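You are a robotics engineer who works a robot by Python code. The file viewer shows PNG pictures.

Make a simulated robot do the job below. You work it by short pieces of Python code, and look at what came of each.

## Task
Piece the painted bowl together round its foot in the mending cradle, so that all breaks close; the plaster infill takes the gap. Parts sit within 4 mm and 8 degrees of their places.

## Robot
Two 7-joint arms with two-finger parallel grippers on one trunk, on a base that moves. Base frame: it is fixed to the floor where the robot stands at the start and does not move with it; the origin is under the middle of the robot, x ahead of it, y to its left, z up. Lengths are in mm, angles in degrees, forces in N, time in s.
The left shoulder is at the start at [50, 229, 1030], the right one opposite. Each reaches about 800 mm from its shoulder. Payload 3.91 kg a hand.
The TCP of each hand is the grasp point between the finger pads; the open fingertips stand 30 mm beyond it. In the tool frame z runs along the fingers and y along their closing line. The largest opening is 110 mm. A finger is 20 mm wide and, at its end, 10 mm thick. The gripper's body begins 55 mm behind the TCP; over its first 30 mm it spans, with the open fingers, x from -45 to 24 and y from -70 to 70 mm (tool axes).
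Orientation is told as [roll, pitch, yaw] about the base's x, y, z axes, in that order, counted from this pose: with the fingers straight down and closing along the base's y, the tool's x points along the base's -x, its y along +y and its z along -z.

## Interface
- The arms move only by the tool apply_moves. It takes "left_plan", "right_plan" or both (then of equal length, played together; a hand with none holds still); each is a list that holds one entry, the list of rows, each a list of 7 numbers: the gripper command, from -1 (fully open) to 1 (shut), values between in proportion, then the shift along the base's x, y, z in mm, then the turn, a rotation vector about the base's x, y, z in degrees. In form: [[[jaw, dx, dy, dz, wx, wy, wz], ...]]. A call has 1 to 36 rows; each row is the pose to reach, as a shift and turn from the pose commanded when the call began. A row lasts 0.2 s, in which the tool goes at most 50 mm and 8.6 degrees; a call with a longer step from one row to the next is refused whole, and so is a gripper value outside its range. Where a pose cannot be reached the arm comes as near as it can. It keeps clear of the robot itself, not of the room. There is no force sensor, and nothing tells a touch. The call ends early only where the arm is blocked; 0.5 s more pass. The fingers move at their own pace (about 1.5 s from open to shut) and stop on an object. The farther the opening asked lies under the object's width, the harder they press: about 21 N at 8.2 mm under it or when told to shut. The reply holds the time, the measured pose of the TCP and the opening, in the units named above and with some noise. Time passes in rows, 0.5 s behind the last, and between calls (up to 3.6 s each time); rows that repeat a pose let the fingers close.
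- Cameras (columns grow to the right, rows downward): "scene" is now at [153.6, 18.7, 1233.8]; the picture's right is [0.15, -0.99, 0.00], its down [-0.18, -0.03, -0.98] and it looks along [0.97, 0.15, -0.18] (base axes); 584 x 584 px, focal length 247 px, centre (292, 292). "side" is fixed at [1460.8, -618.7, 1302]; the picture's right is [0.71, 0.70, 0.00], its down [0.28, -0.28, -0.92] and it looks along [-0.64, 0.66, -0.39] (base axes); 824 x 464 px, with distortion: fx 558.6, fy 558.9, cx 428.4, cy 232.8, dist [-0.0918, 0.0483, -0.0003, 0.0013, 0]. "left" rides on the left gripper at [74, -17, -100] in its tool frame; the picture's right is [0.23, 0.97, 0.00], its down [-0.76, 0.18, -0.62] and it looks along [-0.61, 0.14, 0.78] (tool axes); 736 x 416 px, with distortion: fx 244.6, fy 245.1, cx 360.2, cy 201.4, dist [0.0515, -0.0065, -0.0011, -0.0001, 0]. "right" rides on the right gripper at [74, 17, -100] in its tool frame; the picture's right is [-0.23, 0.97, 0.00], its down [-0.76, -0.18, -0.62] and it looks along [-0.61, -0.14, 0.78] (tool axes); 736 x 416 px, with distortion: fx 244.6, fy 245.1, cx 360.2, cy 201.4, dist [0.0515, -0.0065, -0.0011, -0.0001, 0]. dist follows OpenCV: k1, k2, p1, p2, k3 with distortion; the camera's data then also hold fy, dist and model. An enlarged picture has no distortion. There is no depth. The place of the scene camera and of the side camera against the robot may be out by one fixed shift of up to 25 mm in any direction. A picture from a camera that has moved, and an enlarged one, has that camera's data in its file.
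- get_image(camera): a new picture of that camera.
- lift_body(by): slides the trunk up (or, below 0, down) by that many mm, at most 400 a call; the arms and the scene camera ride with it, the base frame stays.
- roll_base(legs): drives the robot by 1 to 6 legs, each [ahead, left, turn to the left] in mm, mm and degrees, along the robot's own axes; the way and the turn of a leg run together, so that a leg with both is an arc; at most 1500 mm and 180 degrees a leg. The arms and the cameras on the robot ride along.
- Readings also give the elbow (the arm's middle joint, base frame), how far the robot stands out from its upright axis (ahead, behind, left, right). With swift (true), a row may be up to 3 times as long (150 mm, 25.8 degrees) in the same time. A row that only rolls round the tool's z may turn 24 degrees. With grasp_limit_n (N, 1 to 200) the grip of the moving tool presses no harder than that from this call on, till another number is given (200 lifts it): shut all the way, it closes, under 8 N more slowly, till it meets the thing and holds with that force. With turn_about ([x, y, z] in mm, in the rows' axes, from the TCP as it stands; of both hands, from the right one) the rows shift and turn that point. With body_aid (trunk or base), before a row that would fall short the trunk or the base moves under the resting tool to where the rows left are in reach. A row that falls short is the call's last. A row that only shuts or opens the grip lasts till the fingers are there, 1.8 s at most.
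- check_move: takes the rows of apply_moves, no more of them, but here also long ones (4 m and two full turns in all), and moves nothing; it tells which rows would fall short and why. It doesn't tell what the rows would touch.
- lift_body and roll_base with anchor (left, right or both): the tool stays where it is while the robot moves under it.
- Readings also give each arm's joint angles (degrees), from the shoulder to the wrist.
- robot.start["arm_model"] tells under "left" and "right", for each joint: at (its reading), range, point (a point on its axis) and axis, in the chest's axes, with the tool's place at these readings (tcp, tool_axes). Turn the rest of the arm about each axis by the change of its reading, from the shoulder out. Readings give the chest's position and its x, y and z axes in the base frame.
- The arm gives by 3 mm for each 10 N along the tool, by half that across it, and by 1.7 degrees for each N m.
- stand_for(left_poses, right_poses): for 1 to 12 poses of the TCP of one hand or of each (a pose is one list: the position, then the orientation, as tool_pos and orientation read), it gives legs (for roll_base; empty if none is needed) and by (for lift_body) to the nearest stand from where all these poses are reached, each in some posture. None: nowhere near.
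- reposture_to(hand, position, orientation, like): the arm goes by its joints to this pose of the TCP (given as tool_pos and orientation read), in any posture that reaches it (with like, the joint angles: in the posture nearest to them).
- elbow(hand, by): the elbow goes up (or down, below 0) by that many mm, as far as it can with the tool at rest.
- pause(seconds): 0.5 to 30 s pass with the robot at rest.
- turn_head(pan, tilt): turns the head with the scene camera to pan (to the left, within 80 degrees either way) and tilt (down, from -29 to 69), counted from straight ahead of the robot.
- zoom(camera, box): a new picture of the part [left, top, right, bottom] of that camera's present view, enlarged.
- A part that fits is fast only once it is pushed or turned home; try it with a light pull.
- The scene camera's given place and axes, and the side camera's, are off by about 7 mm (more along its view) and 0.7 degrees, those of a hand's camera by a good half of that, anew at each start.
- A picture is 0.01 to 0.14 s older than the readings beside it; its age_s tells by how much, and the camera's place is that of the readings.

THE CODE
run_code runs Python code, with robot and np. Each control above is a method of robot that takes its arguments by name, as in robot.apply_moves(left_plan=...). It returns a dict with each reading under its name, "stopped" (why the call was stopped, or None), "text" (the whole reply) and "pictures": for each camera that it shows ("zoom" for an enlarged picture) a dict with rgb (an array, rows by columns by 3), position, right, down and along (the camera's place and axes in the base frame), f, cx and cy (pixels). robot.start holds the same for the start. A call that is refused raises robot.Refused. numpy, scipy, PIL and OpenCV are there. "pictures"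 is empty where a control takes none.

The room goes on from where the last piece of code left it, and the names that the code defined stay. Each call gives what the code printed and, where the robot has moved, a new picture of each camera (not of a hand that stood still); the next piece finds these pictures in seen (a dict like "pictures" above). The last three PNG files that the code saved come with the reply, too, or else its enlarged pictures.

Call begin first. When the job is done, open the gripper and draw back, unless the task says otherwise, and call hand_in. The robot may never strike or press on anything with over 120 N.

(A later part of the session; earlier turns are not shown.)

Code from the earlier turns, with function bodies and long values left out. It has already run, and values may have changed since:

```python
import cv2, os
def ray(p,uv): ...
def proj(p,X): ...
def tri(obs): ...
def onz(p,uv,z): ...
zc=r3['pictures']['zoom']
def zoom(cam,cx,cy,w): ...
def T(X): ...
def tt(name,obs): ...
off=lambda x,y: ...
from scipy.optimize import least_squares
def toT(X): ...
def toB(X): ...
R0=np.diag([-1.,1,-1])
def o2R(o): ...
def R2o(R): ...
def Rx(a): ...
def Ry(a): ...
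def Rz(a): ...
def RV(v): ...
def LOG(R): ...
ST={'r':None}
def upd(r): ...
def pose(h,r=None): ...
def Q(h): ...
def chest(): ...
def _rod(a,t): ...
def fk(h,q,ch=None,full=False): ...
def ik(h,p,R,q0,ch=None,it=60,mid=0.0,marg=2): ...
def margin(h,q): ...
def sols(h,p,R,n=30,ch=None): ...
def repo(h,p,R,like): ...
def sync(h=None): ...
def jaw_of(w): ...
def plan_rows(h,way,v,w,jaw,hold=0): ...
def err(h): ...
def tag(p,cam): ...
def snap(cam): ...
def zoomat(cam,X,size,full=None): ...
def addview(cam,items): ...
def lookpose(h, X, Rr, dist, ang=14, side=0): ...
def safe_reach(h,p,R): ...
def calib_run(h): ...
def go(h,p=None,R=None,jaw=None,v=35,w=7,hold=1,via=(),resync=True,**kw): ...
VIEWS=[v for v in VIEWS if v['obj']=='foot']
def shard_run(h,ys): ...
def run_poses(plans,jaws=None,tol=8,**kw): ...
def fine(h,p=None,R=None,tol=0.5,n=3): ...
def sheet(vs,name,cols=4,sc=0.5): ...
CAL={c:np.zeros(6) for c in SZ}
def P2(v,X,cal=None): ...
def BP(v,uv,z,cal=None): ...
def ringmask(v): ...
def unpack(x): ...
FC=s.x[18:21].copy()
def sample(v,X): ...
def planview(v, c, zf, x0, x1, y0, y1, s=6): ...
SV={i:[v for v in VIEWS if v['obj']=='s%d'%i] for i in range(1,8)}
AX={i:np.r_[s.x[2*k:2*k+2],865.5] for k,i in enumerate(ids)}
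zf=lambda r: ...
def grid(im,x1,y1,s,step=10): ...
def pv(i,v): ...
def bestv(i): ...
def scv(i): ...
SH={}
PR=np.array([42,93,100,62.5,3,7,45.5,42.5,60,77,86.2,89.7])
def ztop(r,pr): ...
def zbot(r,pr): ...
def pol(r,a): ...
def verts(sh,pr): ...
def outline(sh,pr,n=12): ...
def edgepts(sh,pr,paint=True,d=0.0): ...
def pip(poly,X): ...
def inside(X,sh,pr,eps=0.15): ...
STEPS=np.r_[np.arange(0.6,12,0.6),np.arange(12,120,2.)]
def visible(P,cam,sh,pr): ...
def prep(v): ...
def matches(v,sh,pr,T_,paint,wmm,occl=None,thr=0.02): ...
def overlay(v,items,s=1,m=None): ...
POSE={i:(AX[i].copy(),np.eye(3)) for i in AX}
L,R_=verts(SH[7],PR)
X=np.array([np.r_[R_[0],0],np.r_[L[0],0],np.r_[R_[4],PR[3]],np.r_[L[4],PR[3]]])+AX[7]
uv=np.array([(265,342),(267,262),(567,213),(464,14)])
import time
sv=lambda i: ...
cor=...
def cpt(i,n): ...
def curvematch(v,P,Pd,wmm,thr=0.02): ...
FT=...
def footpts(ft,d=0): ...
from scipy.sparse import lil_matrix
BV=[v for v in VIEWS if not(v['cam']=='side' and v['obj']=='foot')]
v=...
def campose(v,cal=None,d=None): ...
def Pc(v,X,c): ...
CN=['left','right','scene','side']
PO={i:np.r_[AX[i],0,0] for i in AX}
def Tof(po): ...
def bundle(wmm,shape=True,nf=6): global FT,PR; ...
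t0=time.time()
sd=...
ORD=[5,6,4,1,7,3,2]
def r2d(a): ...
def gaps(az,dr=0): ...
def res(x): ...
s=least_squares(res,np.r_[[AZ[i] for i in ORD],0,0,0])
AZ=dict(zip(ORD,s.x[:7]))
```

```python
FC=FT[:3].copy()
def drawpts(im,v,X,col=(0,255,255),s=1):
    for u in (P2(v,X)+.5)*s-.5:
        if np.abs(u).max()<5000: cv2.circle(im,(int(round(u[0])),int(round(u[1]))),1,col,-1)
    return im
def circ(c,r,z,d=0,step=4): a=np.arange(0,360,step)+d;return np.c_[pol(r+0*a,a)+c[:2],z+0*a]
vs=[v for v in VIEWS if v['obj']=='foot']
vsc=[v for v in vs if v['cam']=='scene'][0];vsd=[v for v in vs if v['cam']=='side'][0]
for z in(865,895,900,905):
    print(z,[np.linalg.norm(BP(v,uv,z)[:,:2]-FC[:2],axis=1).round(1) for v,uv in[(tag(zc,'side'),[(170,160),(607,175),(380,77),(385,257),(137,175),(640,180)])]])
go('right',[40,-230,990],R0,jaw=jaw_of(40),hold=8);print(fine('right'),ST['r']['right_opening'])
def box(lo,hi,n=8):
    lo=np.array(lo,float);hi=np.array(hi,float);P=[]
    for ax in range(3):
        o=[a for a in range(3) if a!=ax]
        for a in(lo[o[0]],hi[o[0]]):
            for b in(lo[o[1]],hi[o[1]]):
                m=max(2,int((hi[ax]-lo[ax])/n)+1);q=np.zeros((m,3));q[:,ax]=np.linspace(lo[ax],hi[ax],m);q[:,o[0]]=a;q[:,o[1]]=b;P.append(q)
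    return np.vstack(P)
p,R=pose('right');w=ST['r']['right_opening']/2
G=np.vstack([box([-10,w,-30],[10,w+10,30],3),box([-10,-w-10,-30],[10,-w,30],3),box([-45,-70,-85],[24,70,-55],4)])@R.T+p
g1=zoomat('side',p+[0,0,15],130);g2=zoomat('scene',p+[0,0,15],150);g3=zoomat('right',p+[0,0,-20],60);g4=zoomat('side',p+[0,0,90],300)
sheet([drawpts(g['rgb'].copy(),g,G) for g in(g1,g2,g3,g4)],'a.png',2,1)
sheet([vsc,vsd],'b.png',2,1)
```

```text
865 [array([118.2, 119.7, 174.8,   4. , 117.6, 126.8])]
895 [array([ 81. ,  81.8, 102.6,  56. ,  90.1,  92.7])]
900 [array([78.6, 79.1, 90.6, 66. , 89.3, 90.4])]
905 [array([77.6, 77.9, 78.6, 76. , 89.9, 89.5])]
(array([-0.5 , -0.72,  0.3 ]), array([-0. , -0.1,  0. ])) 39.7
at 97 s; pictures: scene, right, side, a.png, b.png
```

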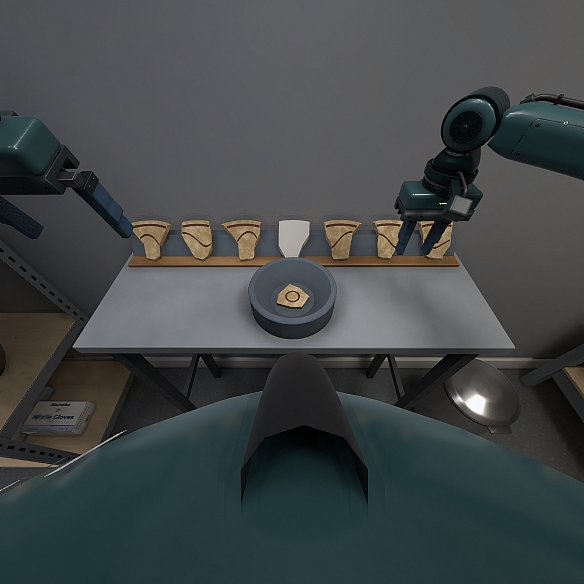

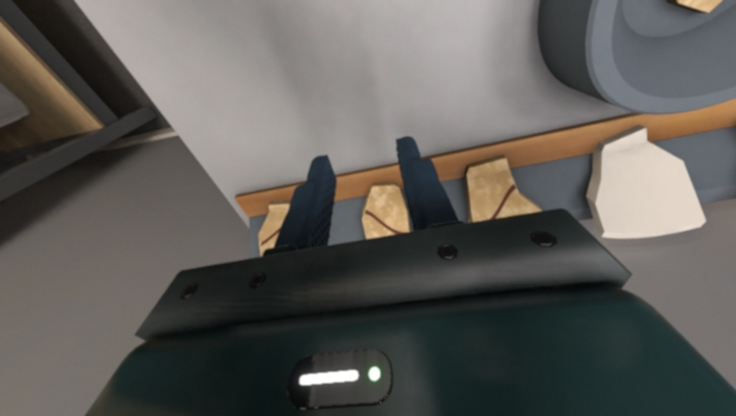

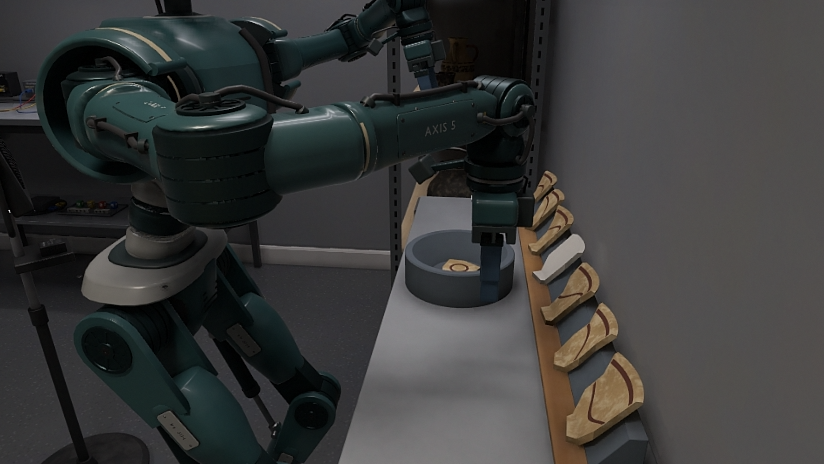

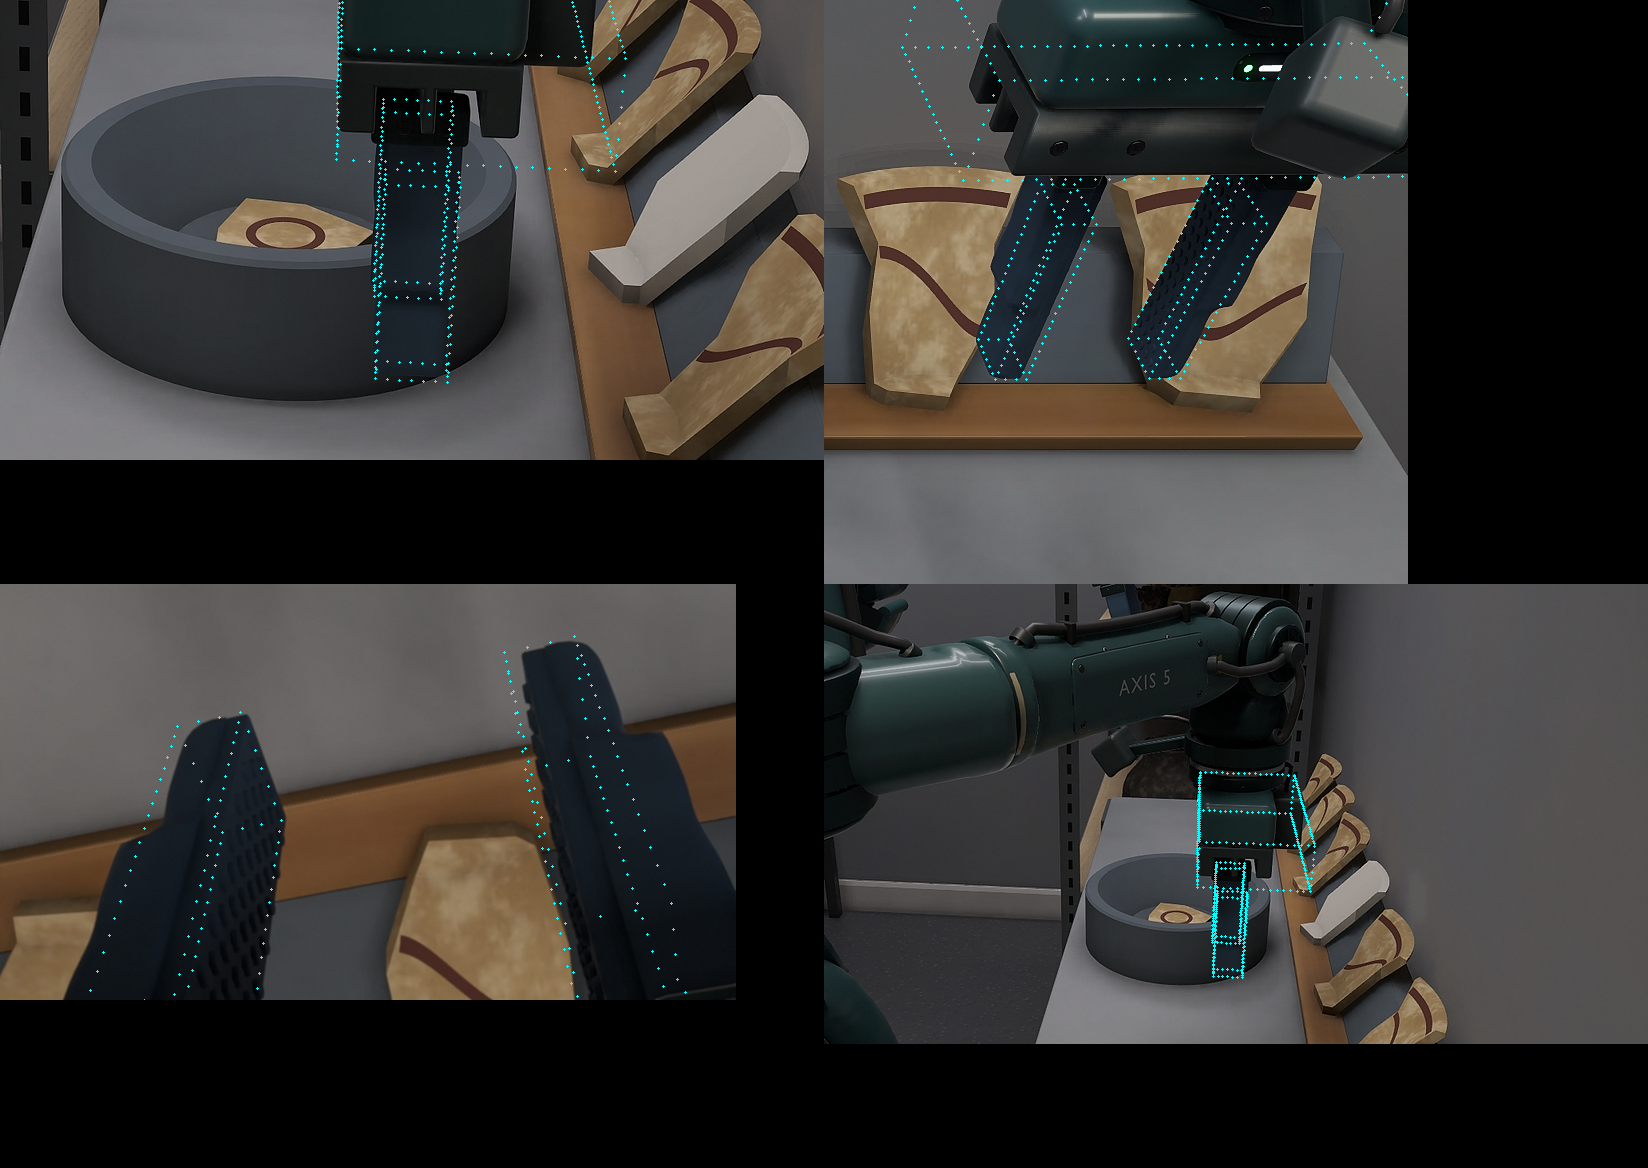

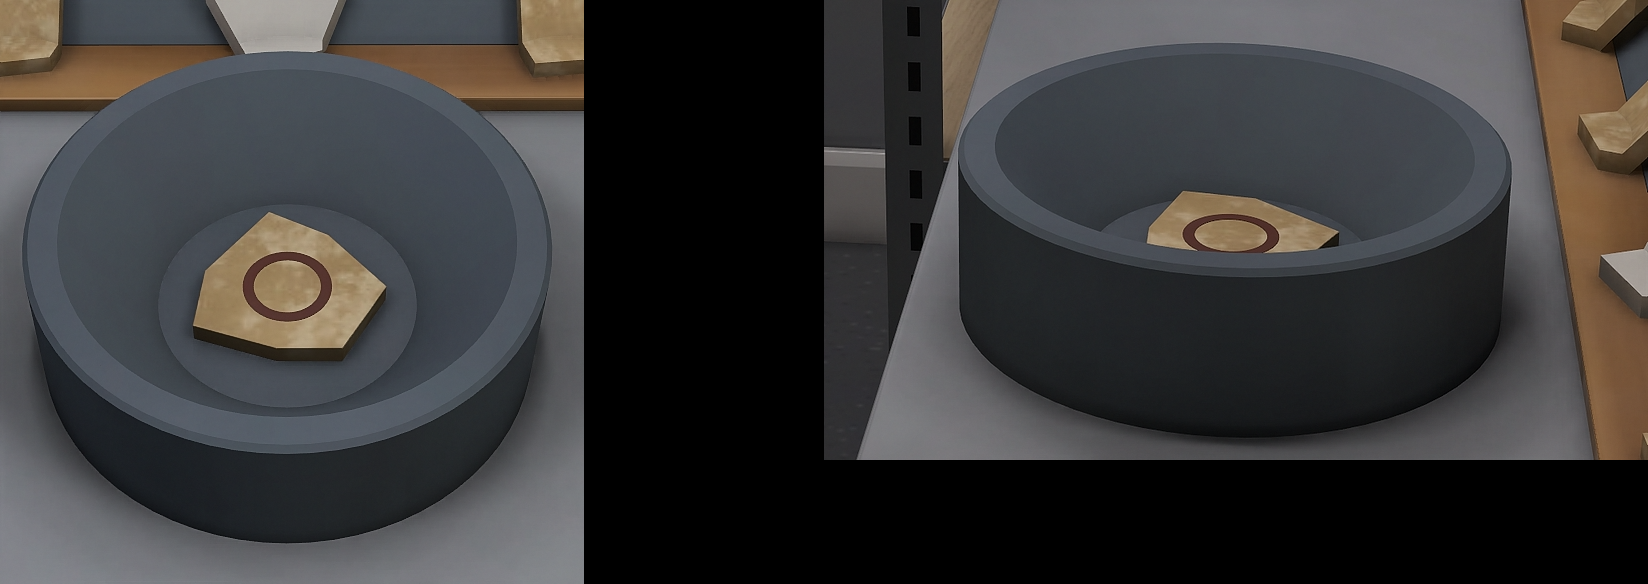

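```python
POSE={i:Tof(PO[i]) for i in PO};PLACED=set()
def cloud(i,h=1.5):
    sh=SH[i];ol=outline(sh,PR,30);xs,ys=np.meshgrid(np.arange(15,102,h*.7),np.arange(-62,62,h));xy=np.c_[xs.ravel(),ys.ravel()];xy=xy[pip(ol,xy)];r=np.hypot(*xy.T)
    P=[np.c_[xy,ztop(r,PR)],np.c_[xy,zbot(r,PR)]];E=[]
    for a,b in zip(ol,np.roll(ol,-1,0)):
        n=int(np.linalg.norm(b-a)/0.6)+1;xy=a+(b-a)*(np.arange(n)/n)[:,None];r=np.hypot(*xy.T)
        for u in np.linspace(0,1,12): E.append(np.c_[xy,ztop(r,PR)*u+zbot(r,PR)*(1-u)])
    return np.vstack(P),np.vstack(E)
CL={i:cloud(i) for i in SH};CLA={i:np.vstack([CL[i][0],CL[i][1][::3]]) for i in SH}
for i in SH:
    P=CL[i][0];print(i,'com',P.mean(0),'vol',len(P)/2*1.5*1.05*11/1000)
a=np.arange(0,360,1.2)
CRADLE=np.vstack([np.c_[pol(r+0*a,a)+FC[:2],z+0*a] for r,z in [(47.3+k*30.4/32,865+k*39.6/32) for k in range(33)]+[(r,904.6) for r in np.arange(78,90.1,1.5)]+[(90,z) for z in np.arange(850,904,4)]])
def rackpts(i):
    ys=np.arange(-80,80,1.5);pr=[(x,-7.8) for x in np.arange(16,47.3,1.5)]+[(47.3+u*33.5,-7.8+u*43.4) for u in np.linspace(0,1,40)]+[(x,35.6) for x in np.arange(81,98,1.5)]
    return np.array([(x,y,z) for x,z in pr for y in ys])@Rz(-.59).T+PO[i][:3]
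def gboxes(h,w,fingers=True):
    w=w/2;cy=-17 if h=='left' else 17;B=[]
    if fingers:
        for s_ in(1,-1):
            for lo,hi in(([-10,w,10],[10,w+10,30]),([-11,w,-35],[11,w+17,10]),([-13,w-5,-55],[13,w+20,-35])):
                B.append((np.array(lo,float),np.array(hi,float)) if s_>0 else(np.array([lo[0],-hi[1],lo[2]]),np.array([hi[0],-lo[1],hi[2]])))
    B+=[(np.array(a,float),np.array(b,float)) for a,b in(([-45,-70,-85],[24,70,-53]),([-45,-70,-115],[30,70,-85]),([-42,-42,-230],[42,42,-115]),([45,cy-24,-140],[105,cy+24,-85]))]
    return B
def bdist(B,p,R,X):
    Y=(X-p)@R;out=[]
    for lo,hi in B:
        d=np.maximum(lo-Y,Y-hi);out.append((np.linalg.norm(np.maximum(d,0),axis=1)+np.minimum(d.max(1),0)).min())
    return np.array(out)
def gpts(B,p,R,n=6): return np.vstack([box(lo,hi,n) for lo,hi in B])@R.T+p
def W_(T_,X): return X@T_[1].T+T_[0]
def mul(A,B): return A[0]+A[1]@B[0],A[1]@B[1]
def inv(A): return -A[1].T@A[0],A[1].T
GOAL={i:(FC.copy(),Rz(AZ[i])) for i in AZ}
def wgrasp(i,al,x,z,dl):
    """side-edge grasp in the sherd's frame: fingertip middle at (x,z), lean al, closing line turned dl"""
    R=Rz(dl)@Ry(-al)@R0;tip=Rz(dl)@np.array([x,0,z]);p=tip-30*R[:,2]
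    Y=(CL[i][1]-p)@R;m=(np.abs(Y[:,0])<=10)&(Y[:,2]<=30)&(Y[:,2]>-30)
    if m.sum()<10: return None
    Ym=Y[m];a,b=Ym[:,1].max(),Ym[:,1].min();cA=Ym[Ym[:,1]>a-.6];cB=Ym[Ym[:,1]<b+.6]
    return dict(T=(p+R[:,1]*(a+b)/2,R),w=a-b,cA=cA,cB=cB)
def report(i,h,g,extra=10,place=False):
    p,R=mul(POSE[i],g['T']);B=gboxes(h,g['w']+extra)
    o=dict(w=round(g['w'],1),self=bdist(B,*g['T'],CLA[i]).min().round(1),rack=bdist(B,p,R,rackpts(i)).min().round(1),cradle=bdist(B,p,R,CRADLE).min().round(),wall=(230-gpts(B,p,R)[:,0].max()).round(),
      nb=min([bdist(B,p,R,W_(POSE[j],CLA[j])).min() for j in POSE if j!=i]).round(1))
    if place:
        p,R=mul(GOAL[i],g['T']);o['place']=bdist(B,p,R,CRADLE).min().round(1)
    for k in('cA','cB'): c=g[k];o[k]='x %.0f..%.0f z %.0f..%.0f'%(c[:,0].min(),c[:,0].max(),c[:,2].min(),c[:,2].max())
    return {k:(float(v) if not isinstance(v,str) else v) for k,v in o.items()}
for i in range(1,8): print(i,*[x.round(1).tolist() for x in verts(SH[i],PR)])
for i,h,c in[(2,'left',[(45,74,39,-2),(45,75,41,-2),(35,74,39,-2),(45,74,39,1)]),(7,'right',[(45,70,36,0),(45,72,39,-2),(45,66,30,2),(35,72,38,-2)]),(6,'right',[(45,68,26,0),(45,77,37,0),(45,68,26,-2)]),(4,'right',[(40,76,39,-2),(30,77,38,-2)]),(1,'left',[(45,53,4,0),(35,52,3,0)]),(3,'left',[(45,53,4,-2),(35,52,3,-2)]),(5,'right',[(45,52,4,-3),(35,51,3,-3)])]:
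    for a in c: print(i,a,report(i,h,wgrasp(i,*a),place=i in(2,7,6)))
```

```text
1 com [71.38 -1.02 33.64] vol 45.21825
2 com [68.6  -0.88 29.44] vol 44.0055
3 com [70.01  0.42 31.8 ] vol 44.83710000000001
4 com [68.58 -0.77 29.83] vol 45.84195
5 com [68.91 -1.25 30.28] vol 45.42615000000001
6 com [69.94  0.17 30.1 ] vol 37.040850000000006
7 com [68.72 -0.54 29.9 ] vol 47.22795
1 [[32.0, 11.7], [40.9, 17.5], [59.3, 19.6], [70.3, 34.8], [85.7, 52.3]] [[26.2, -10.4], [40.4, -18.6], [59.0, -20.3], [69.9, -35.6], [83.2, -56.2]]
2 [[35.5, 10.7], [41.9, 15.2], [56.1, 27.4], [68.6, 38.1], [94.3, 34.5]] [[26.7, -12.1], [39.4, -20.7], [51.8, -34.9], [69.8, -35.7], [95.9, -29.7]]
3 [[26.5, 12.6], [41.0, 17.4], [59.7, 18.4], [71.6, 32.0], [83.1, 56.3]] [[31.1, -18.4], [39.1, -21.3], [57.9, -23.4], [69.2, -36.9], [91.6, -41.1]]
4 [[24.5, 14.1], [39.6, 20.3], [52.2, 34.3], [70.8, 33.7], [95.2, 31.9]] [[35.3, -14.8], [41.9, -15.0], [56.7, -26.1], [66.7, -41.2], [91.1, -42.1]]
5 [[27.1, 15.4], [40.1, 19.3], [58.7, 21.4], [69.9, 35.6], [91.7, 40.9]] [[30.8, -20.7], [38.2, -22.8], [56.5, -26.6], [72.6, -29.7], [85.8, -52.1]]
6 [[34.7, 16.3], [39.3, 20.9], [57.3, 24.9], [75.2, 22.4], [92.0, 40.2]] [[30.4, -8.4], [42.0, -14.9], [56.3, -27.0], [74.3, -25.2], [93.2, -37.2]]
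7 [[33.9, 13.0], [40.9, 17.5], [53.9, 31.5], [71.4, 32.5], [88.2, 47.9]] [[29.0, -18.3], [38.8, -21.9], [51.4, -35.5], [70.0, -35.3], [93.2, -37.3]]
2 (45, 74, 39, -2) {'w': 73.7, 'self': 5.0, 'rack': 6.4, 'cradle': 110.0, 'wall': 46.0, 'nb': 13.5, 'place': 0.1, 'cA': 'x -7..9 z 21..30', 'cB': 'x -4..10 z 24..30'}
2 (45, 75, 41, -2) {'w': 73.7, 'self': 5.0, 'rack': 7.1, 'cradle': 111.0, 'wall': 45.0, 'nb': 12.6, 'place': 2.1, 'cA': 'x -4..10 z 22..30', 'cB': 'x -2..10 z 25..30'}
2 (35, 74, 39, -2) {'w': 73.7, 'self': 5.0, 'rack': 6.1, 'cradle': 116.0, 'wall': 45.0, 'nb': 10.3, 'place': 1.4, 'cA': 'x -5..8 z 20..30', 'cB': 'x -3..10 z 24..30'}
2 (45, 74, 39, 1) {'w': 73.8, 'self': 5.0, 'rack': 6.2, 'cradle': 103.0, 'wall': 47.0, 'nb': 13.5, 'place': 0.1, 'cA': 'x -5..7 z 23..30', 'cB': 'x -4..10 z 23..30'}
7 (45, 70, 36, 0) {'w': 73.1, 'self': 3.9, 'rack': 7.5, 'cradle': 208.0, 'wall': 58.0, 'nb': 34.5, 'place': -2.0, 'cA': 'x -10..-9 z 29..30', 'cB': 'x -10..10 z 24..30'}
7 (45, 72, 39, -2) {'w': 76.0, 'self': 4.3, 'rack': 7.6, 'cradle': 205.0, 'wall': 54.0, 'nb': 29.5, 'place': 0.1, 'cA': 'x -9..-9 z 29..29', 'cB': 'x -10..10 z 25..30'}
7 (45, 66, 30, 2) {'w': 68.1, 'self': 3.4, 'rack': 5.2, 'cradle': 211.0, 'wall': 61.0, 'nb': 41.9, 'place': -4.7, 'cA': 'x -10..10 z 25..30', 'cB': 'x -10..4 z 22..30'}
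7 (35, 72, 38, -2) {'w': 76.0, 'self': 4.4, 'rack': 6.2, 'cradle': 214.0, 'wall': 53.0, 'nb': 27.5, 'place': 0.4, 'cA': 'x -10..-9 z 26..27', 'cB': 'x -10..10 z 23..30'}
6 (45, 68, 26, 0) {'w': 51.8, 'self': 5.0, 'rack': 2.8, 'cradle': 100.0, 'wall': 59.0, 'nb': 32.9, 'place': -4.0, 'cA': 'x 3..10 z 24..30', 'cB': 'x 0..10 z 23..30'}
6 (45, 77, 37, 0) {'w': 60.8, 'self': 4.2, 'rack': 3.4, 'cradle': 107.0, 'wall': 50.0, 'nb': 21.2, 'place': -1.3, 'cA': 'x -9..-9 z 28..29', 'cB': 'x -10..-9 z 28..28'}
6 (45, 68, 26, -2) {'w': 51.8, 'self': 5.0, 'rack': 2.3, 'cradle': 98.0, 'wall': 58.0, 'nb': 32.3, 'place': -4.0, 'cA': 'x 0..10 z 23..30', 'cB': 'x 3..10 z 24..30'}
4 (40, 76, 39, -2) {'w': 75.1, 'self': 5.0, 'rack': 4.8, 'cradle': 37.0, 'wall': 46.0, 'nb': 19.5, 'cA': 'x -10..10 z 20..30', 'cB': 'x -10..10 z 19..30'}
4 (30, 77, 38, -2) {'w': 75.1, 'self': 5.0, 'rack': 3.3, 'cradle': 54.0, 'wall': 44.0, 'nb': 17.3, 'cA': 'x -10..10 z 16..30', 'cB': 'x -10..10 z 15..30'}
1 (45, 53, 4, 0) {'w': 40.0, 'self': 4.0, 'rack': 1.1, 'cradle': 198.0, 'wall': 68.0, 'nb': 43.6, 'cA': 'x -10..-2 z 22..30', 'cB': 'x -10..0 z 21..30'}
1 (35, 52, 3, 0) {'w': 39.8, 'self': 4.4, 'rack': -0.2, 'cradle': 203.0, 'wall': 68.0, 'nb': 42.4, 'cA': 'x -10..-2 z 20..30', 'cB': 'x -10..-1 z 20..30'}
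3 (45, 53, 4, -2) {'w': 41.9, 'self': 4.1, 'rack': 0.9, 'cradle': -11.0, 'wall': 69.0, 'nb': 39.1, 'cA': 'x -10..0 z 21..30', 'cB': 'x -10..3 z 21..30'}
3 (35, 52, 3, -2) {'w': 41.8, 'self': 4.5, 'rack': -0.6, 'cradle': -2.0, 'wall': 69.0, 'nb': 38.7, 'cA': 'x -10..-0 z 20..30', 'cB': 'x -10..2 z 19..30'}
5 (45, 52, 4, -3) {'w': 48.0, 'self': 3.8, 'rack': 1.0, 'cradle': -18.0, 'wall': 72.0, 'nb': 39.1, 'cA': 'x -10..-4 z 23..29', 'cB': 'x -10..-4 z 24..29'}
5 (35, 51, 3, -3) {'w': 47.8, 'self': 4.2, 'rack': -0.4, 'cradle': -2.0, 'wall': 72.0, 'nb': 37.9, 'cA': 'x -10..-4 z 21..28', 'cB': 'x -10..-4 z 21..29'}
at 97 s; pictures: none, as the robot has not moved
```

```python
CAMT={}
for h in('left','right'):
    v=[v for v in VIEWS if v['cam']==h][0];p,R=v['hands'][h];t,Rc=campose(v);CAMT[h]=((t-p)@R,R.T@Rc);print(CAMT[h])
p,R=pose('right')
G=W_((p,R),np.vstack([W_(CAMT['right'],box([-17,-17,-34],[17,17,0],3)),box([-24,-70,-85],[24,70,-55],4),box([-30,-65,-115],[30,65,-85],4)]))
g1=zoomat('side',p+[-30,0,110],170);g2=zoomat('scene',p+[-30,0,100],200);g3=zoomat('left',p+[-30,0,100],220)
sheet([drawpts(g['rgb'].copy(),g,G) for g in(g1,g2)]+[g1,g2],'a.png',2,1)
```

```text
(array([ 74.51, -13.45, -98.39]), array([[ 0.23, -0.76, -0.6 ],
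       [ 0.97,  0.18,  0.14],
       [-0.  , -0.62,  0.78]]))
(array([  74.24,   16.68, -100.65]), array([[-0.24, -0.75, -0.61],
       [ 0.97, -0.18, -0.15],
       [ 0.  , -0.63,  0.78]]))
at 97 s; pictures: a.png
```

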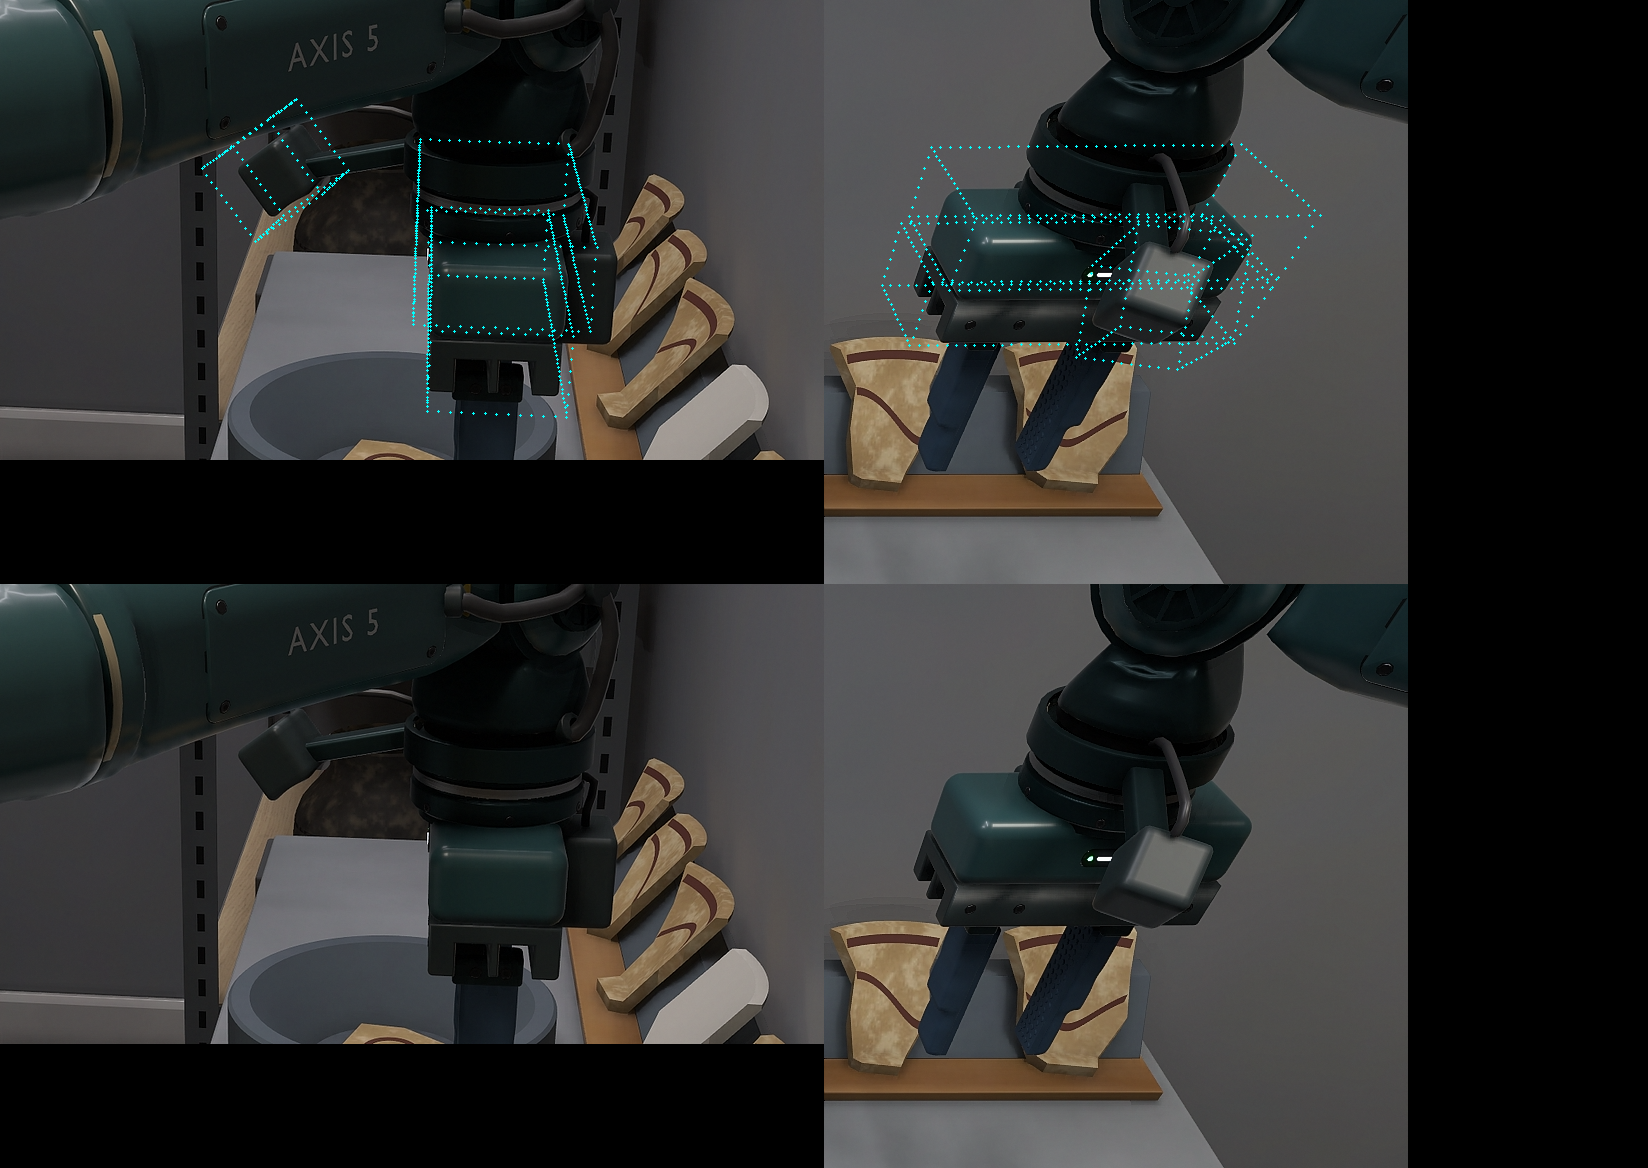

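```python
I3=(np.zeros(3),np.eye(3))
def gboxes(h,w,fingers=True):
    w=w/2;B=[];A=lambda a:np.array(a,float)
    if fingers:
        for s_ in(1,-1):
            for lo,hi in(([-10,w,10],[10,w+10,30]),([-11,w,-35],[11,w+17,10]),([-13,w-5,-55],[13,w+20,-35])):
                B.append((A(lo),A(hi),I3) if s_>0 else(A([lo[0],-hi[1],lo[2]]),A([hi[0],-lo[1],hi[2]]),I3))
    B+=[(A(a),A(b),I3) for a,b in(([-25,-70,-102],[25,70,-53]),([-45,-40,-105],[0,40,-55]),([-38,-30,-150],[38,30,-100]),([-30,-38,-150],[30,38,-100]),([-42,-42,-235],[42,42,-150]))]
    B.append((A([-15,-15,-33]),A([15,15,2]),CAMT[h]));return B
def bdist(B,p,R,X):
    Y0=(X-p)@R;out=[]
    for lo,hi,T_ in B:
        Y=Y0 if T_ is I3 else (Y0-T_[0])@T_[1]
        d=np.maximum(lo-Y,Y-hi);out.append((np.linalg.norm(np.maximum(d,0),axis=1)+np.minimum(d.max(1),0)).min())
    return np.array(out)
def gpts(B,p,R,n=6): return np.vstack([W_(T_,box(lo,hi,n)) for lo,hi,T_ in B])@R.T+p
SLOPE=np.degrees(np.arctan2(PR[3],PR[1]-PR[0]));cs_,sn_=np.cos(np.radians(SLOPE)),np.sin(np.radians(SLOPE))
NMID=((-sn_*PR[0])+(-sn_*PR[6]-cs_*PR[5]))/2
def pinch(ang,side,beta=0,stip=89.):
    """rim pinch in the sherd's frame at angle ang; side=+1: camera on the counter-clockwise side"""
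    up=np.array([cs_,0,sn_]);n=np.array([-sn_,0,cs_]);c=up*(stip+9)+n*(NMID+0.2)
    z=RV(n*beta)@(-up);x=RV(n*beta)@np.array([0,side,0.]);R=np.stack([x,np.cross(z,x),z],1)
    return Rz(ang)@(c-21*z),Rz(ang)@R
def ggdist(h1,T1,w1,h2,T2,w2):
    B1,B2=gboxes(h1,w1),gboxes(h2,w2)
    return min(bdist(B1,*T1,gpts(B2,*T2,4)).min(),bdist(B2,*T2,gpts(B1,*T1,4)).min())
OTH={'left':'right','right':'left'}
def area(g): return min(np.ptp(g[k][:,2]) for k in('cA','cB'))
def rep2(i,h,a,placed,pa=0):
    g=wgrasp(i,*a);o=report(i,h,g,extra=10);p,R=mul(POSE[i],g['T']);B=gboxes(h,g['w']+10)
    if placed: o['bowl']=float(min(bdist(B,p,R,W_(GOAL[j],CLA[j])).min() for j in placed).round(1))
    o['hand']=float(ggdist(h,g['T'],g['w']+20,OTH[h],pinch(pa,1 if h=='right' else -1),28).round(1))
    print(i,a,o)
for a in[(28,53,3,-2),(25,53,3,-2),(30,51,3,-2),(20,52,2,-2)]: rep2(3,'left',a,[2])
for a in[(28,52,3,-3),(25,52,3,-3),(20,51,2,-3),(28,66,22,1),(35,66,23,1),(35,65,24,0)]: rep2(5,'right',a,[2,3])
for a in[(40,76,39,-2),(45,73,35,-2),(50,72,36,-2)]: rep2(4,'right',a,[2,3,5,6])
for a in[(45,68,26,0),(45,58,14,-1),(45,66,24,-1)]: rep2(6,'right',a,[2,3,5])
for a in[(45,64,26,1),(45,63,25,1)]: rep2(7,'left',a,[2,3,5])
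for a in[(45,52,4,0),(50,52,5,0)]: rep2(1,'left',a,[2,3,5])
```

```text
3 (28, 53, 3, -2) {'w': 42.3, 'self': 3.7, 'rack': -1.6, 'cradle': 27.0, 'wall': 68.0, 'nb': 37.8, 'cA': 'x -10..0 z 17..29', 'cB': 'x -10..-7 z 20..26', 'bowl': 20.3, 'hand': 25.8}
3 (25, 53, 3, -2) {'w': 42.8, 'self': 3.9, 'rack': -2.0, 'cradle': 31.0, 'wall': 67.0, 'nb': 37.8, 'cA': 'x -10..-7 z 21..25', 'cB': 'x -10..-6 z 18..26', 'bowl': 21.3, 'hand': 21.7}
3 (30, 51, 3, -2) {'w': 41.7, 'self': 4.7, 'rack': -0.3, 'cradle': 24.0, 'wall': 70.0, 'nb': 38.6, 'cA': 'x -10..-1 z 19..30', 'cB': 'x -10..1 z 19..30', 'bowl': 19.8, 'hand': 30.0}
3 (20, 52, 2, -2) {'w': 41.9, 'self': 3.9, 'rack': -2.4, 'cradle': 36.0, 'wall': 64.0, 'nb': 38.2, 'cA': 'x -10..-1 z 15..29', 'cB': 'x -10..1 z 15..29', 'bowl': 22.4, 'hand': 14.8}
5 (28, 52, 3, -3) {'w': 48.5, 'self': 3.8, 'rack': -1.5, 'cradle': 28.0, 'wall': 70.0, 'nb': 36.0, 'cA': 'x -10..-8 z 22..25', 'cB': 'x -10..-4 z 17..27', 'bowl': -2.1, 'hand': 26.4}
5 (25, 52, 3, -3) {'w': 49.0, 'self': 3.8, 'rack': -1.9, 'cradle': 32.0, 'wall': 70.0, 'nb': 35.2, 'cA': 'x -10..-9 z 23..24', 'cB': 'x -10..-4 z 16..27', 'bowl': 3.8, 'hand': 22.3}
5 (20, 51, 2, -3) {'w': 48.5, 'self': 3.8, 'rack': -2.3, 'cradle': 38.0, 'wall': 67.0, 'nb': 35.4, 'cA': 'x -10..-9 z 21..23', 'cB': 'x -10..-5 z 15..26', 'bowl': 9.7, 'hand': 15.4}
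5 (28, 66, 22, 1) {'w': 65.4, 'self': 3.9, 'rack': -1.0, 'cradle': 49.0, 'wall': 57.0, 'nb': 19.5, 'cA': 'x -10..-8 z 20..23', 'cB': 'x -10..-6 z 19..26', 'bowl': 16.0, 'hand': 27.2}
5 (35, 66, 23, 1) {'w': 65.2, 'self': 4.0, 'rack': 0.3, 'cradle': 35.0, 'wall': 58.0, 'nb': 20.4, 'cA': 'x -10..-8 z 23..25', 'cB': 'x -10..-6 z 22..27', 'bowl': 1.5, 'hand': 31.6}
5 (35, 65, 24, 0) {'w': 65.2, 'self': 4.4, 'rack': 2.1, 'cradle': 35.0, 'wall': 60.0, 'nb': 20.2, 'cA': 'x -10..-8 z 24..26', 'cB': 'x -10..-5 z 22..29', 'bowl': 2.1, 'hand': 31.5}
4 (40, 76, 39, -2) {'w': 75.1, 'self': 5.0, 'rack': 4.8, 'cradle': 48.0, 'wall': 46.0, 'nb': 19.5, 'cA': 'x -10..10 z 20..30', 'cB': 'x -10..10 z 19..30', 'bowl': 15.1, 'hand': 32.2}
4 (45, 73, 35, -2) {'w': 75.1, 'self': 5.0, 'rack': 4.2, 'cradle': 37.0, 'wall': 50.0, 'nb': 21.1, 'cA': 'x -10..10 z 21..30', 'cB': 'x -10..6 z 20..29', 'bowl': 4.6, 'hand': 33.9}
4 (50, 72, 36, -2) {'w': 75.1, 'self': 5.0, 'rack': 6.0, 'cradle': 31.0, 'wall': 52.0, 'nb': 22.8, 'cA': 'x -10..10 z 23..30', 'cB': 'x -10..6 z 22..30', 'bowl': -0.8, 'hand': 34.1}
6 (45, 68, 26, 0) {'w': 51.8, 'self': 5.0, 'rack': 2.8, 'cradle': 102.0, 'wall': 59.0, 'nb': 32.9, 'cA': 'x 3..10 z 24..30', 'cB': 'x 0..10 z 23..30', 'bowl': 80.8, 'hand': 27.9}
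6 (45, 58, 14, -1) {'w': 51.8, 'self': 5.0, 'rack': 3.4, 'cradle': 93.0, 'wall': 68.0, 'nb': 38.3, 'cA': 'x -10..5 z 22..30', 'cB': 'x -10..2 z 22..30', 'bowl': 73.3, 'hand': 37.4}
6 (45, 66, 24, -1) {'w': 51.8, 'self': 5.0, 'rack': 3.2, 'cradle': 99.0, 'wall': 60.0, 'nb': 34.5, 'cA': 'x -0..10 z 23..30', 'cB': 'x -1..10 z 23..30', 'bowl': 78.5, 'hand': 29.1}
7 (45, 64, 26, 1) {'w': 67.8, 'self': 4.7, 'rack': 5.1, 'cradle': 209.0, 'wall': 63.0, 'nb': 40.8, 'cA': 'x -10..10 z 24..30', 'cB': 'x -10..10 z 21..30', 'bowl': 193.5, 'hand': 35.9}
7 (45, 63, 25, 1) {'w': 67.7, 'self': 5.0, 'rack': 5.2, 'cradle': 209.0, 'wall': 64.0, 'nb': 40.9, 'cA': 'x -10..10 z 24..30', 'cB': 'x -10..10 z 22..30', 'bowl': 193.2, 'hand': 36.5}
1 (45, 52, 4, 0) {'w': 39.8, 'self': 4.3, 'rack': 1.9, 'cradle': 199.0, 'wall': 69.0, 'nb': 44.1, 'cA': 'x -10..-3 z 23..30', 'cB': 'x -10..-0 z 22..30', 'bowl': 188.8, 'hand': 44.1}
1 (50, 52, 5, 0) {'w': 39.7, 'self': 4.0, 'rack': 3.4, 'cradle': 197.0, 'wall': 70.0, 'nb': 45.1, 'cA': 'x -10..-3 z 24..30', 'cB': 'x -10..1 z 24..30', 'bowl': 188.4, 'hand': 45.7}
at 97 s; pictures: none, as the robot has not moved
```

```python
GR={2:('left',(45,75,41,-2)),3:('left',(32,50.5,4,-2)),5:('right',(28,64.5,23.5,0.5)),6:('right',(45,58.5,15,-1)),4:('right',(40,74,36,-2)),7:('left',(45,63,25,1)),1:('left',(48,52,5,0))}
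for i,pl in[(2,[]),(3,[2]),(5,[2,3]),(6,[2,3,5]),(4,[2,3,5,6]),(7,[2,3,4,5,6]),(1,[2,3,4,5,6])]: rep2(i,GR[i][0],GR[i][1],pl)
print(chest()[0])
QN=[90,42,-90,100,80,-70,60]
def ikrep(name,h,T_,ch=None,q0=QN):
    q,e=ik(h,T_[0],T_[1],q0,ch,it=90,mid=6);P=fk(h,q,ch,True)[2]
    print('%-14s'%name,h[0],q.round(0),'err %.1f marg %.0f'%(e,margin(h,q)),'elbow',P[3].round(),'wrist',P[5].round());return q
c0=chest()
for dz in(0,-80):
  ch=(c0[0]+[0,0,dz],c0[1]);print('dz',dz)
  for i in GR: ikrep('pick%d'%i,GR[i][0],mul(POSE[i],wgrasp(i,*GR[i][1])['T']),ch)
  ikrep('place2','left',mul(GOAL[2],wgrasp(2,*GR[2][1])['T']),ch)
  for i,pa in[(5,5),(6,0),(4,0),(3,-5),(7,0),(1,8)]:
    h=OTH[GR[i][0]]
    for side in(1,-1):
        T_=mul(GOAL[i],pinch(pa,side));ikrep('place%d s%d'%(i,side),h,T_,ch)
  for i,yaw in[(5,75),(3,-75)]:
    h=GR[i][0];Th=(np.array([-40,0,1000.])-Rz(yaw)@[70,0,30],Rz(yaw))
    ikrep('give',h,mul(Th,wgrasp(i,*GR[i][1])['T']),ch);ikrep('take',OTH[h],mul(Th,pinch(0,np.sign(yaw))),ch)
```

```text
2 (45, 75, 41, -2) {'w': 73.7, 'self': 5.0, 'rack': 7.1, 'cradle': 112.0, 'wall': 45.0, 'nb': 12.6, 'cA': 'x -4..10 z 22..30', 'cB': 'x -2..10 z 25..30', 'hand': 35.6}
3 (32, 50.5, 4, -2) {'w': 41.7, 'self': 4.8, 'rack': 0.6, 'cradle': 21.0, 'wall': 70.0, 'nb': 38.8, 'cA': 'x -10..-2 z 21..30', 'cB': 'x -10..1 z 21..30', 'bowl': 19.4, 'hand': 33.7}
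5 (28, 64.5, 23.5, 0.5) {'w': 65.1, 'self': 4.3, 'rack': 0.7, 'cradle': 50.0, 'wall': 59.0, 'nb': 19.9, 'cA': 'x -10..-9 z 23..25', 'cB': 'x -10..-5 z 20..28', 'bowl': 16.6, 'hand': 29.4}
6 (45, 58.5, 15, -1) {'w': 51.8, 'self': 5.0, 'rack': 3.6, 'cradle': 93.0, 'wall': 68.0, 'nb': 38.3, 'cA': 'x -10..5 z 23..30', 'cB': 'x -10..3 z 22..30', 'bowl': 73.7, 'hand': 36.6}
4 (40, 74, 36, -2) {'w': 75.1, 'self': 5.0, 'rack': 3.8, 'cradle': 45.0, 'wall': 48.0, 'nb': 20.0, 'cA': 'x -10..10 z 20..30', 'cB': 'x -10..7 z 19..29', 'bowl': 12.1, 'hand': 33.7}
7 (45, 63, 25, 1) {'w': 67.7, 'self': 5.0, 'rack': 5.2, 'cradle': 209.0, 'wall': 64.0, 'nb': 40.9, 'cA': 'x -10..10 z 24..30', 'cB': 'x -10..10 z 22..30', 'bowl': 193.2, 'hand': 36.5}
1 (48, 52, 5, 0) {'w': 39.7, 'self': 3.9, 'rack': 3.0, 'cradle': 198.0, 'wall': 69.0, 'nb': 44.6, 'cA': 'x -10..-3 z 24..30', 'cB': 'x -10..-0 z 23..30', 'bowl': 184.6, 'hand': 44.8}
[-454.05    3.53 1169.5 ]
dz 0
pick2          l [ 68.  48. -80.  96.  38. -56.  58.] err 0.0 marg 48 elbow [-198.  451. 1091.] wrist [  20.  246. 1062.]
pick3          l [ 72.  30. -85.  89.  46. -69.  63.] err 0.0 marg 46 elbow [-138.  369. 1085.] wrist [  33.  124. 1056.]
pick5          r [ 77.  27. -86.  83.  54. -71.  60.] err 0.0 marg 44 elbow [-126. -348. 1105.] wrist [  58. -112. 1083.]
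pick6          r [ 64.  49. -80. 100.  31. -58.  66.] err 0.0 marg 44 elbow [-206. -447. 1078.] wrist [  -1. -230. 1036.]
pick4          r [ 75.  10. -87.  77.  37. -74.  75.] err 0.0 marg 33 elbow [-105. -262. 1092.] wrist [  31.    5. 1070.]
pick7          l [ 73. -21. -90.   4.  34. -59.  71.] err 524.7 marg 2 elbow [-134.  103. 1088.] wrist [ 134.   -6. 1006.]
pick1          l [ 60.  63. -79.  95.  36. -40.  55.] err 0.0 marg 49 elbow [-263.  499. 1094.] wrist [  -9.  357. 1017.]
place2         l [ 73.  20. -90. 106.  29. -80.  82.] err 0.0 marg 35 elbow [-118.  319. 1084.] wrist [ -79.   21. 1069.]
place5 s1      l [ 76.  22. -76.  58. 112. -93.  -4.] err 0.0 marg 22 elbow [-117.  329. 1101.] wrist [ 141.  173. 1094.]
place5 s-1     l [ 86.  22. -99.  58. 130. -84. 170.] err 1.5 marg 2 elbow [-110.  330. 1148.] wrist [ 141.  173. 1094.]
place6 s1      l [ 65.  48. -72. 104.  97. -63.  50.] err 0.0 marg 40 elbow [-202.  452. 1083.] wrist [  -6.  224. 1094.]
place6 s-1     l [  65.   48.  -72.  104.   97.  -63. -130.] err 0.0 marg 40 elbow [-202.  452. 1083.] wrist [  -6.  224. 1094.]
place4 s1      l [ 44.  41. -61. 137.  38. -81. 130.] err 0.0 marg 7 elbow [-226.  424. 1001.] wrist [-169.  144. 1094.]
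place4 s-1     l [ 73.  47. -91. 137.  41. -67. -32.] err 0.0 marg 7 elbow [-186.  444. 1102.] wrist [-169.  144. 1094.]
place3 s1      r [ 105.   26. -131.   75.  157.  -60.  170.] err 3.1 marg 2 elbow [-124. -345. 1229.] wrist [  97. -191. 1094.]
place3 s-1     r [ 71.  32. -72.  75. 109. -83.  13.] err 0.0 marg 32 elbow [-143. -372. 1086.] wrist [  97. -191. 1094.]
place7 s1      r [ 73.  55. -86. 122.  77. -50. -91.] err 0.0 marg 22 elbow [-216. -466. 1114.] wrist [ -82. -198. 1094.]
place7 s-1     r [ 65.  54. -76. 122.  75. -55.  88.] err 0.0 marg 22 elbow [-222. -464. 1089.] wrist [ -82. -198. 1094.]
place1 s1      r [  82.   31. -101.  137.   36.  -83.   -0.] err 0.0 marg 7 elbow [-131. -367. 1127.] wrist [-203.  -77. 1094.]
place1 s-1     r [  29.   19.  -54.  137.   13. -106.  134.] err 0.0 marg 7 elbow [-249. -314.  915.] wrist [-203.  -77. 1094.]
give           r [ 86.  37. -82. 116.  87. -69.   4.] err 0.0 marg 28 elbow [-144. -394. 1153.] wrist [ -70. -105. 1188.]
take           l [ 78.  36. -71. 103. 107. -75.  49.] err 0.0 marg 40 elbow [-146.  398. 1122.] wrist [  -2.  144. 1191.]
give           l [ 80.  40. -80. 119.  85. -64.   0.] err 0.0 marg 25 elbow [-159.  419. 1130.] wrist [ -73.  132. 1161.]
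take           r [ 78.  37. -71. 103. 108. -75.  48.] err 0.0 marg 40 elbow [-149. -397. 1123.] wrist [  -2. -144. 1191.]
dz -80
pick2          l [ 79.  50. -80.  99.  48. -63.  55.] err 0.0 marg 45 elbow [-193.  457. 1052.] wrist [  20.  246. 1062.]
pick3          l [ 83.  31. -87.  92.  56. -74.  63.] err 0.0 marg 41 elbow [-130.  376. 1059.] wrist [  33.  124. 1056.]
pick5          r [ 88.  28. -88.  85.  64. -76.  60.] err 0.0 marg 39 elbow [-121. -353. 1078.] wrist [  58. -112. 1083.]
pick6          r [ 76.  51. -81. 104.  42. -65.  62.] err 0.0 marg 40 elbow [-201. -455. 1040.] wrist [  -1. -230. 1036.]
pick4          r [ 87.  11. -89.  80.  49. -77.  75.] err 0.0 marg 34 elbow [ -96. -267. 1074.] wrist [  31.    5. 1070.]
pick7          l [ 85. -21. -88.   4.  49. -55.  55.] err 465.7 marg 2 elbow [-123.  103. 1065.] wrist [ 156.   -6. 1040.]
pick1          l [ 70.  66. -78. 101.  47. -48.  48.] err 0.0 marg 43 elbow [-268.  508. 1045.] wrist [  -9.  357. 1017.]
place2         l [ 89.  20. -93. 109.  43. -81.  84.] err 0.0 marg 34 elbow [-106.  320. 1083.] wrist [ -79.   21. 1069.]
place5 s1      l [ 84.  23. -77.  60. 118. -97.   1.] err 0.0 marg 18 elbow [-112.  334. 1064.] wrist [ 141.  173. 1094.]
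place5 s-1     l [ 100.   22. -110.   60.  144.  -86.  170.] err 3.5 marg 2 elbow [-113.  330. 1135.] wrist [ 141.  173. 1094.]
place6 s1      l [ 75.  49. -70. 106. 104. -70.  55.] err 0.0 marg 38 elbow [-192.  454. 1039.] wrist [  -6.  224. 1094.]
place6 s-1     l [  74.   49.  -68.  106.  103.  -71. -125.] err 0.0 marg 38 elbow [-192.  453. 1034.] wrist [  -6.  224. 1094.]
place4 s1      l [ 68.  43. -67. 139.  56. -83. 140.] err 0.0 marg 5 elbow [-180.  432. 1008.] wrist [-169.  144. 1094.]
place4 s-1     l [ 90.  47. -88. 139.  59. -69. -31.] err 0.0 marg 5 elbow [-177.  444. 1088.] wrist [-169.  144. 1094.]
place3 s1      r [ 116.   25. -134.   77.  162.  -66.  170.] err 17.4 marg 2 elbow [-139. -343. 1202.] wrist [  97. -191. 1094.]
place3 s-1     r [ 80.  33. -72.  77. 115. -88.  19.] err 0.0 marg 27 elbow [-136. -376. 1047.] wrist [  97. -191. 1094.]
place7 s1      r [ 82.  55. -80. 124.  88. -58. -89.] err 0.0 marg 20 elbow [-211. -468. 1067.] wrist [ -82. -198. 1094.]
place7 s-1     r [ 77.  54. -74. 124.  86. -61.  90.] err 0.0 marg 20 elbow [-211. -466. 1051.] wrist [ -82. -198. 1094.]
place1 s1      r [101.  30. -98. 139.  56. -80.   2.] err 0.0 marg 5 elbow [-131. -365. 1139.] wrist [-203.  -77. 1094.]
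place1 s-1     r [  61.   25.  -64.  139.   42. -108.  158.] err 0.0 marg 5 elbow [-146. -339.  958.] wrist [-203.  -77. 1094.]
give           r [ 96.  35. -78. 113.  99. -74.   4.] err 0.0 marg 31 elbow [-142. -389. 1121.] wrist [ -70. -105. 1188.]
take           l [ 87.  34. -68. 100. 114. -81.  53.] err 0.0 marg 34 elbow [-136.  390. 1085.] wrist [  -2.  144. 1191.]
give           l [ 91.  40. -77. 117.  96. -70.   1.] err 0.0 marg 27 elbow [-153.  415. 1096.] wrist [ -73.  132. 1161.]
take           r [ 87.  35. -68. 100. 115. -81.  52.] err 0.0 marg 34 elbow [-140. -389. 1085.] wrist [  -2. -144. 1191.]
at 97 s; pictures: none, as the robot has not moved
```

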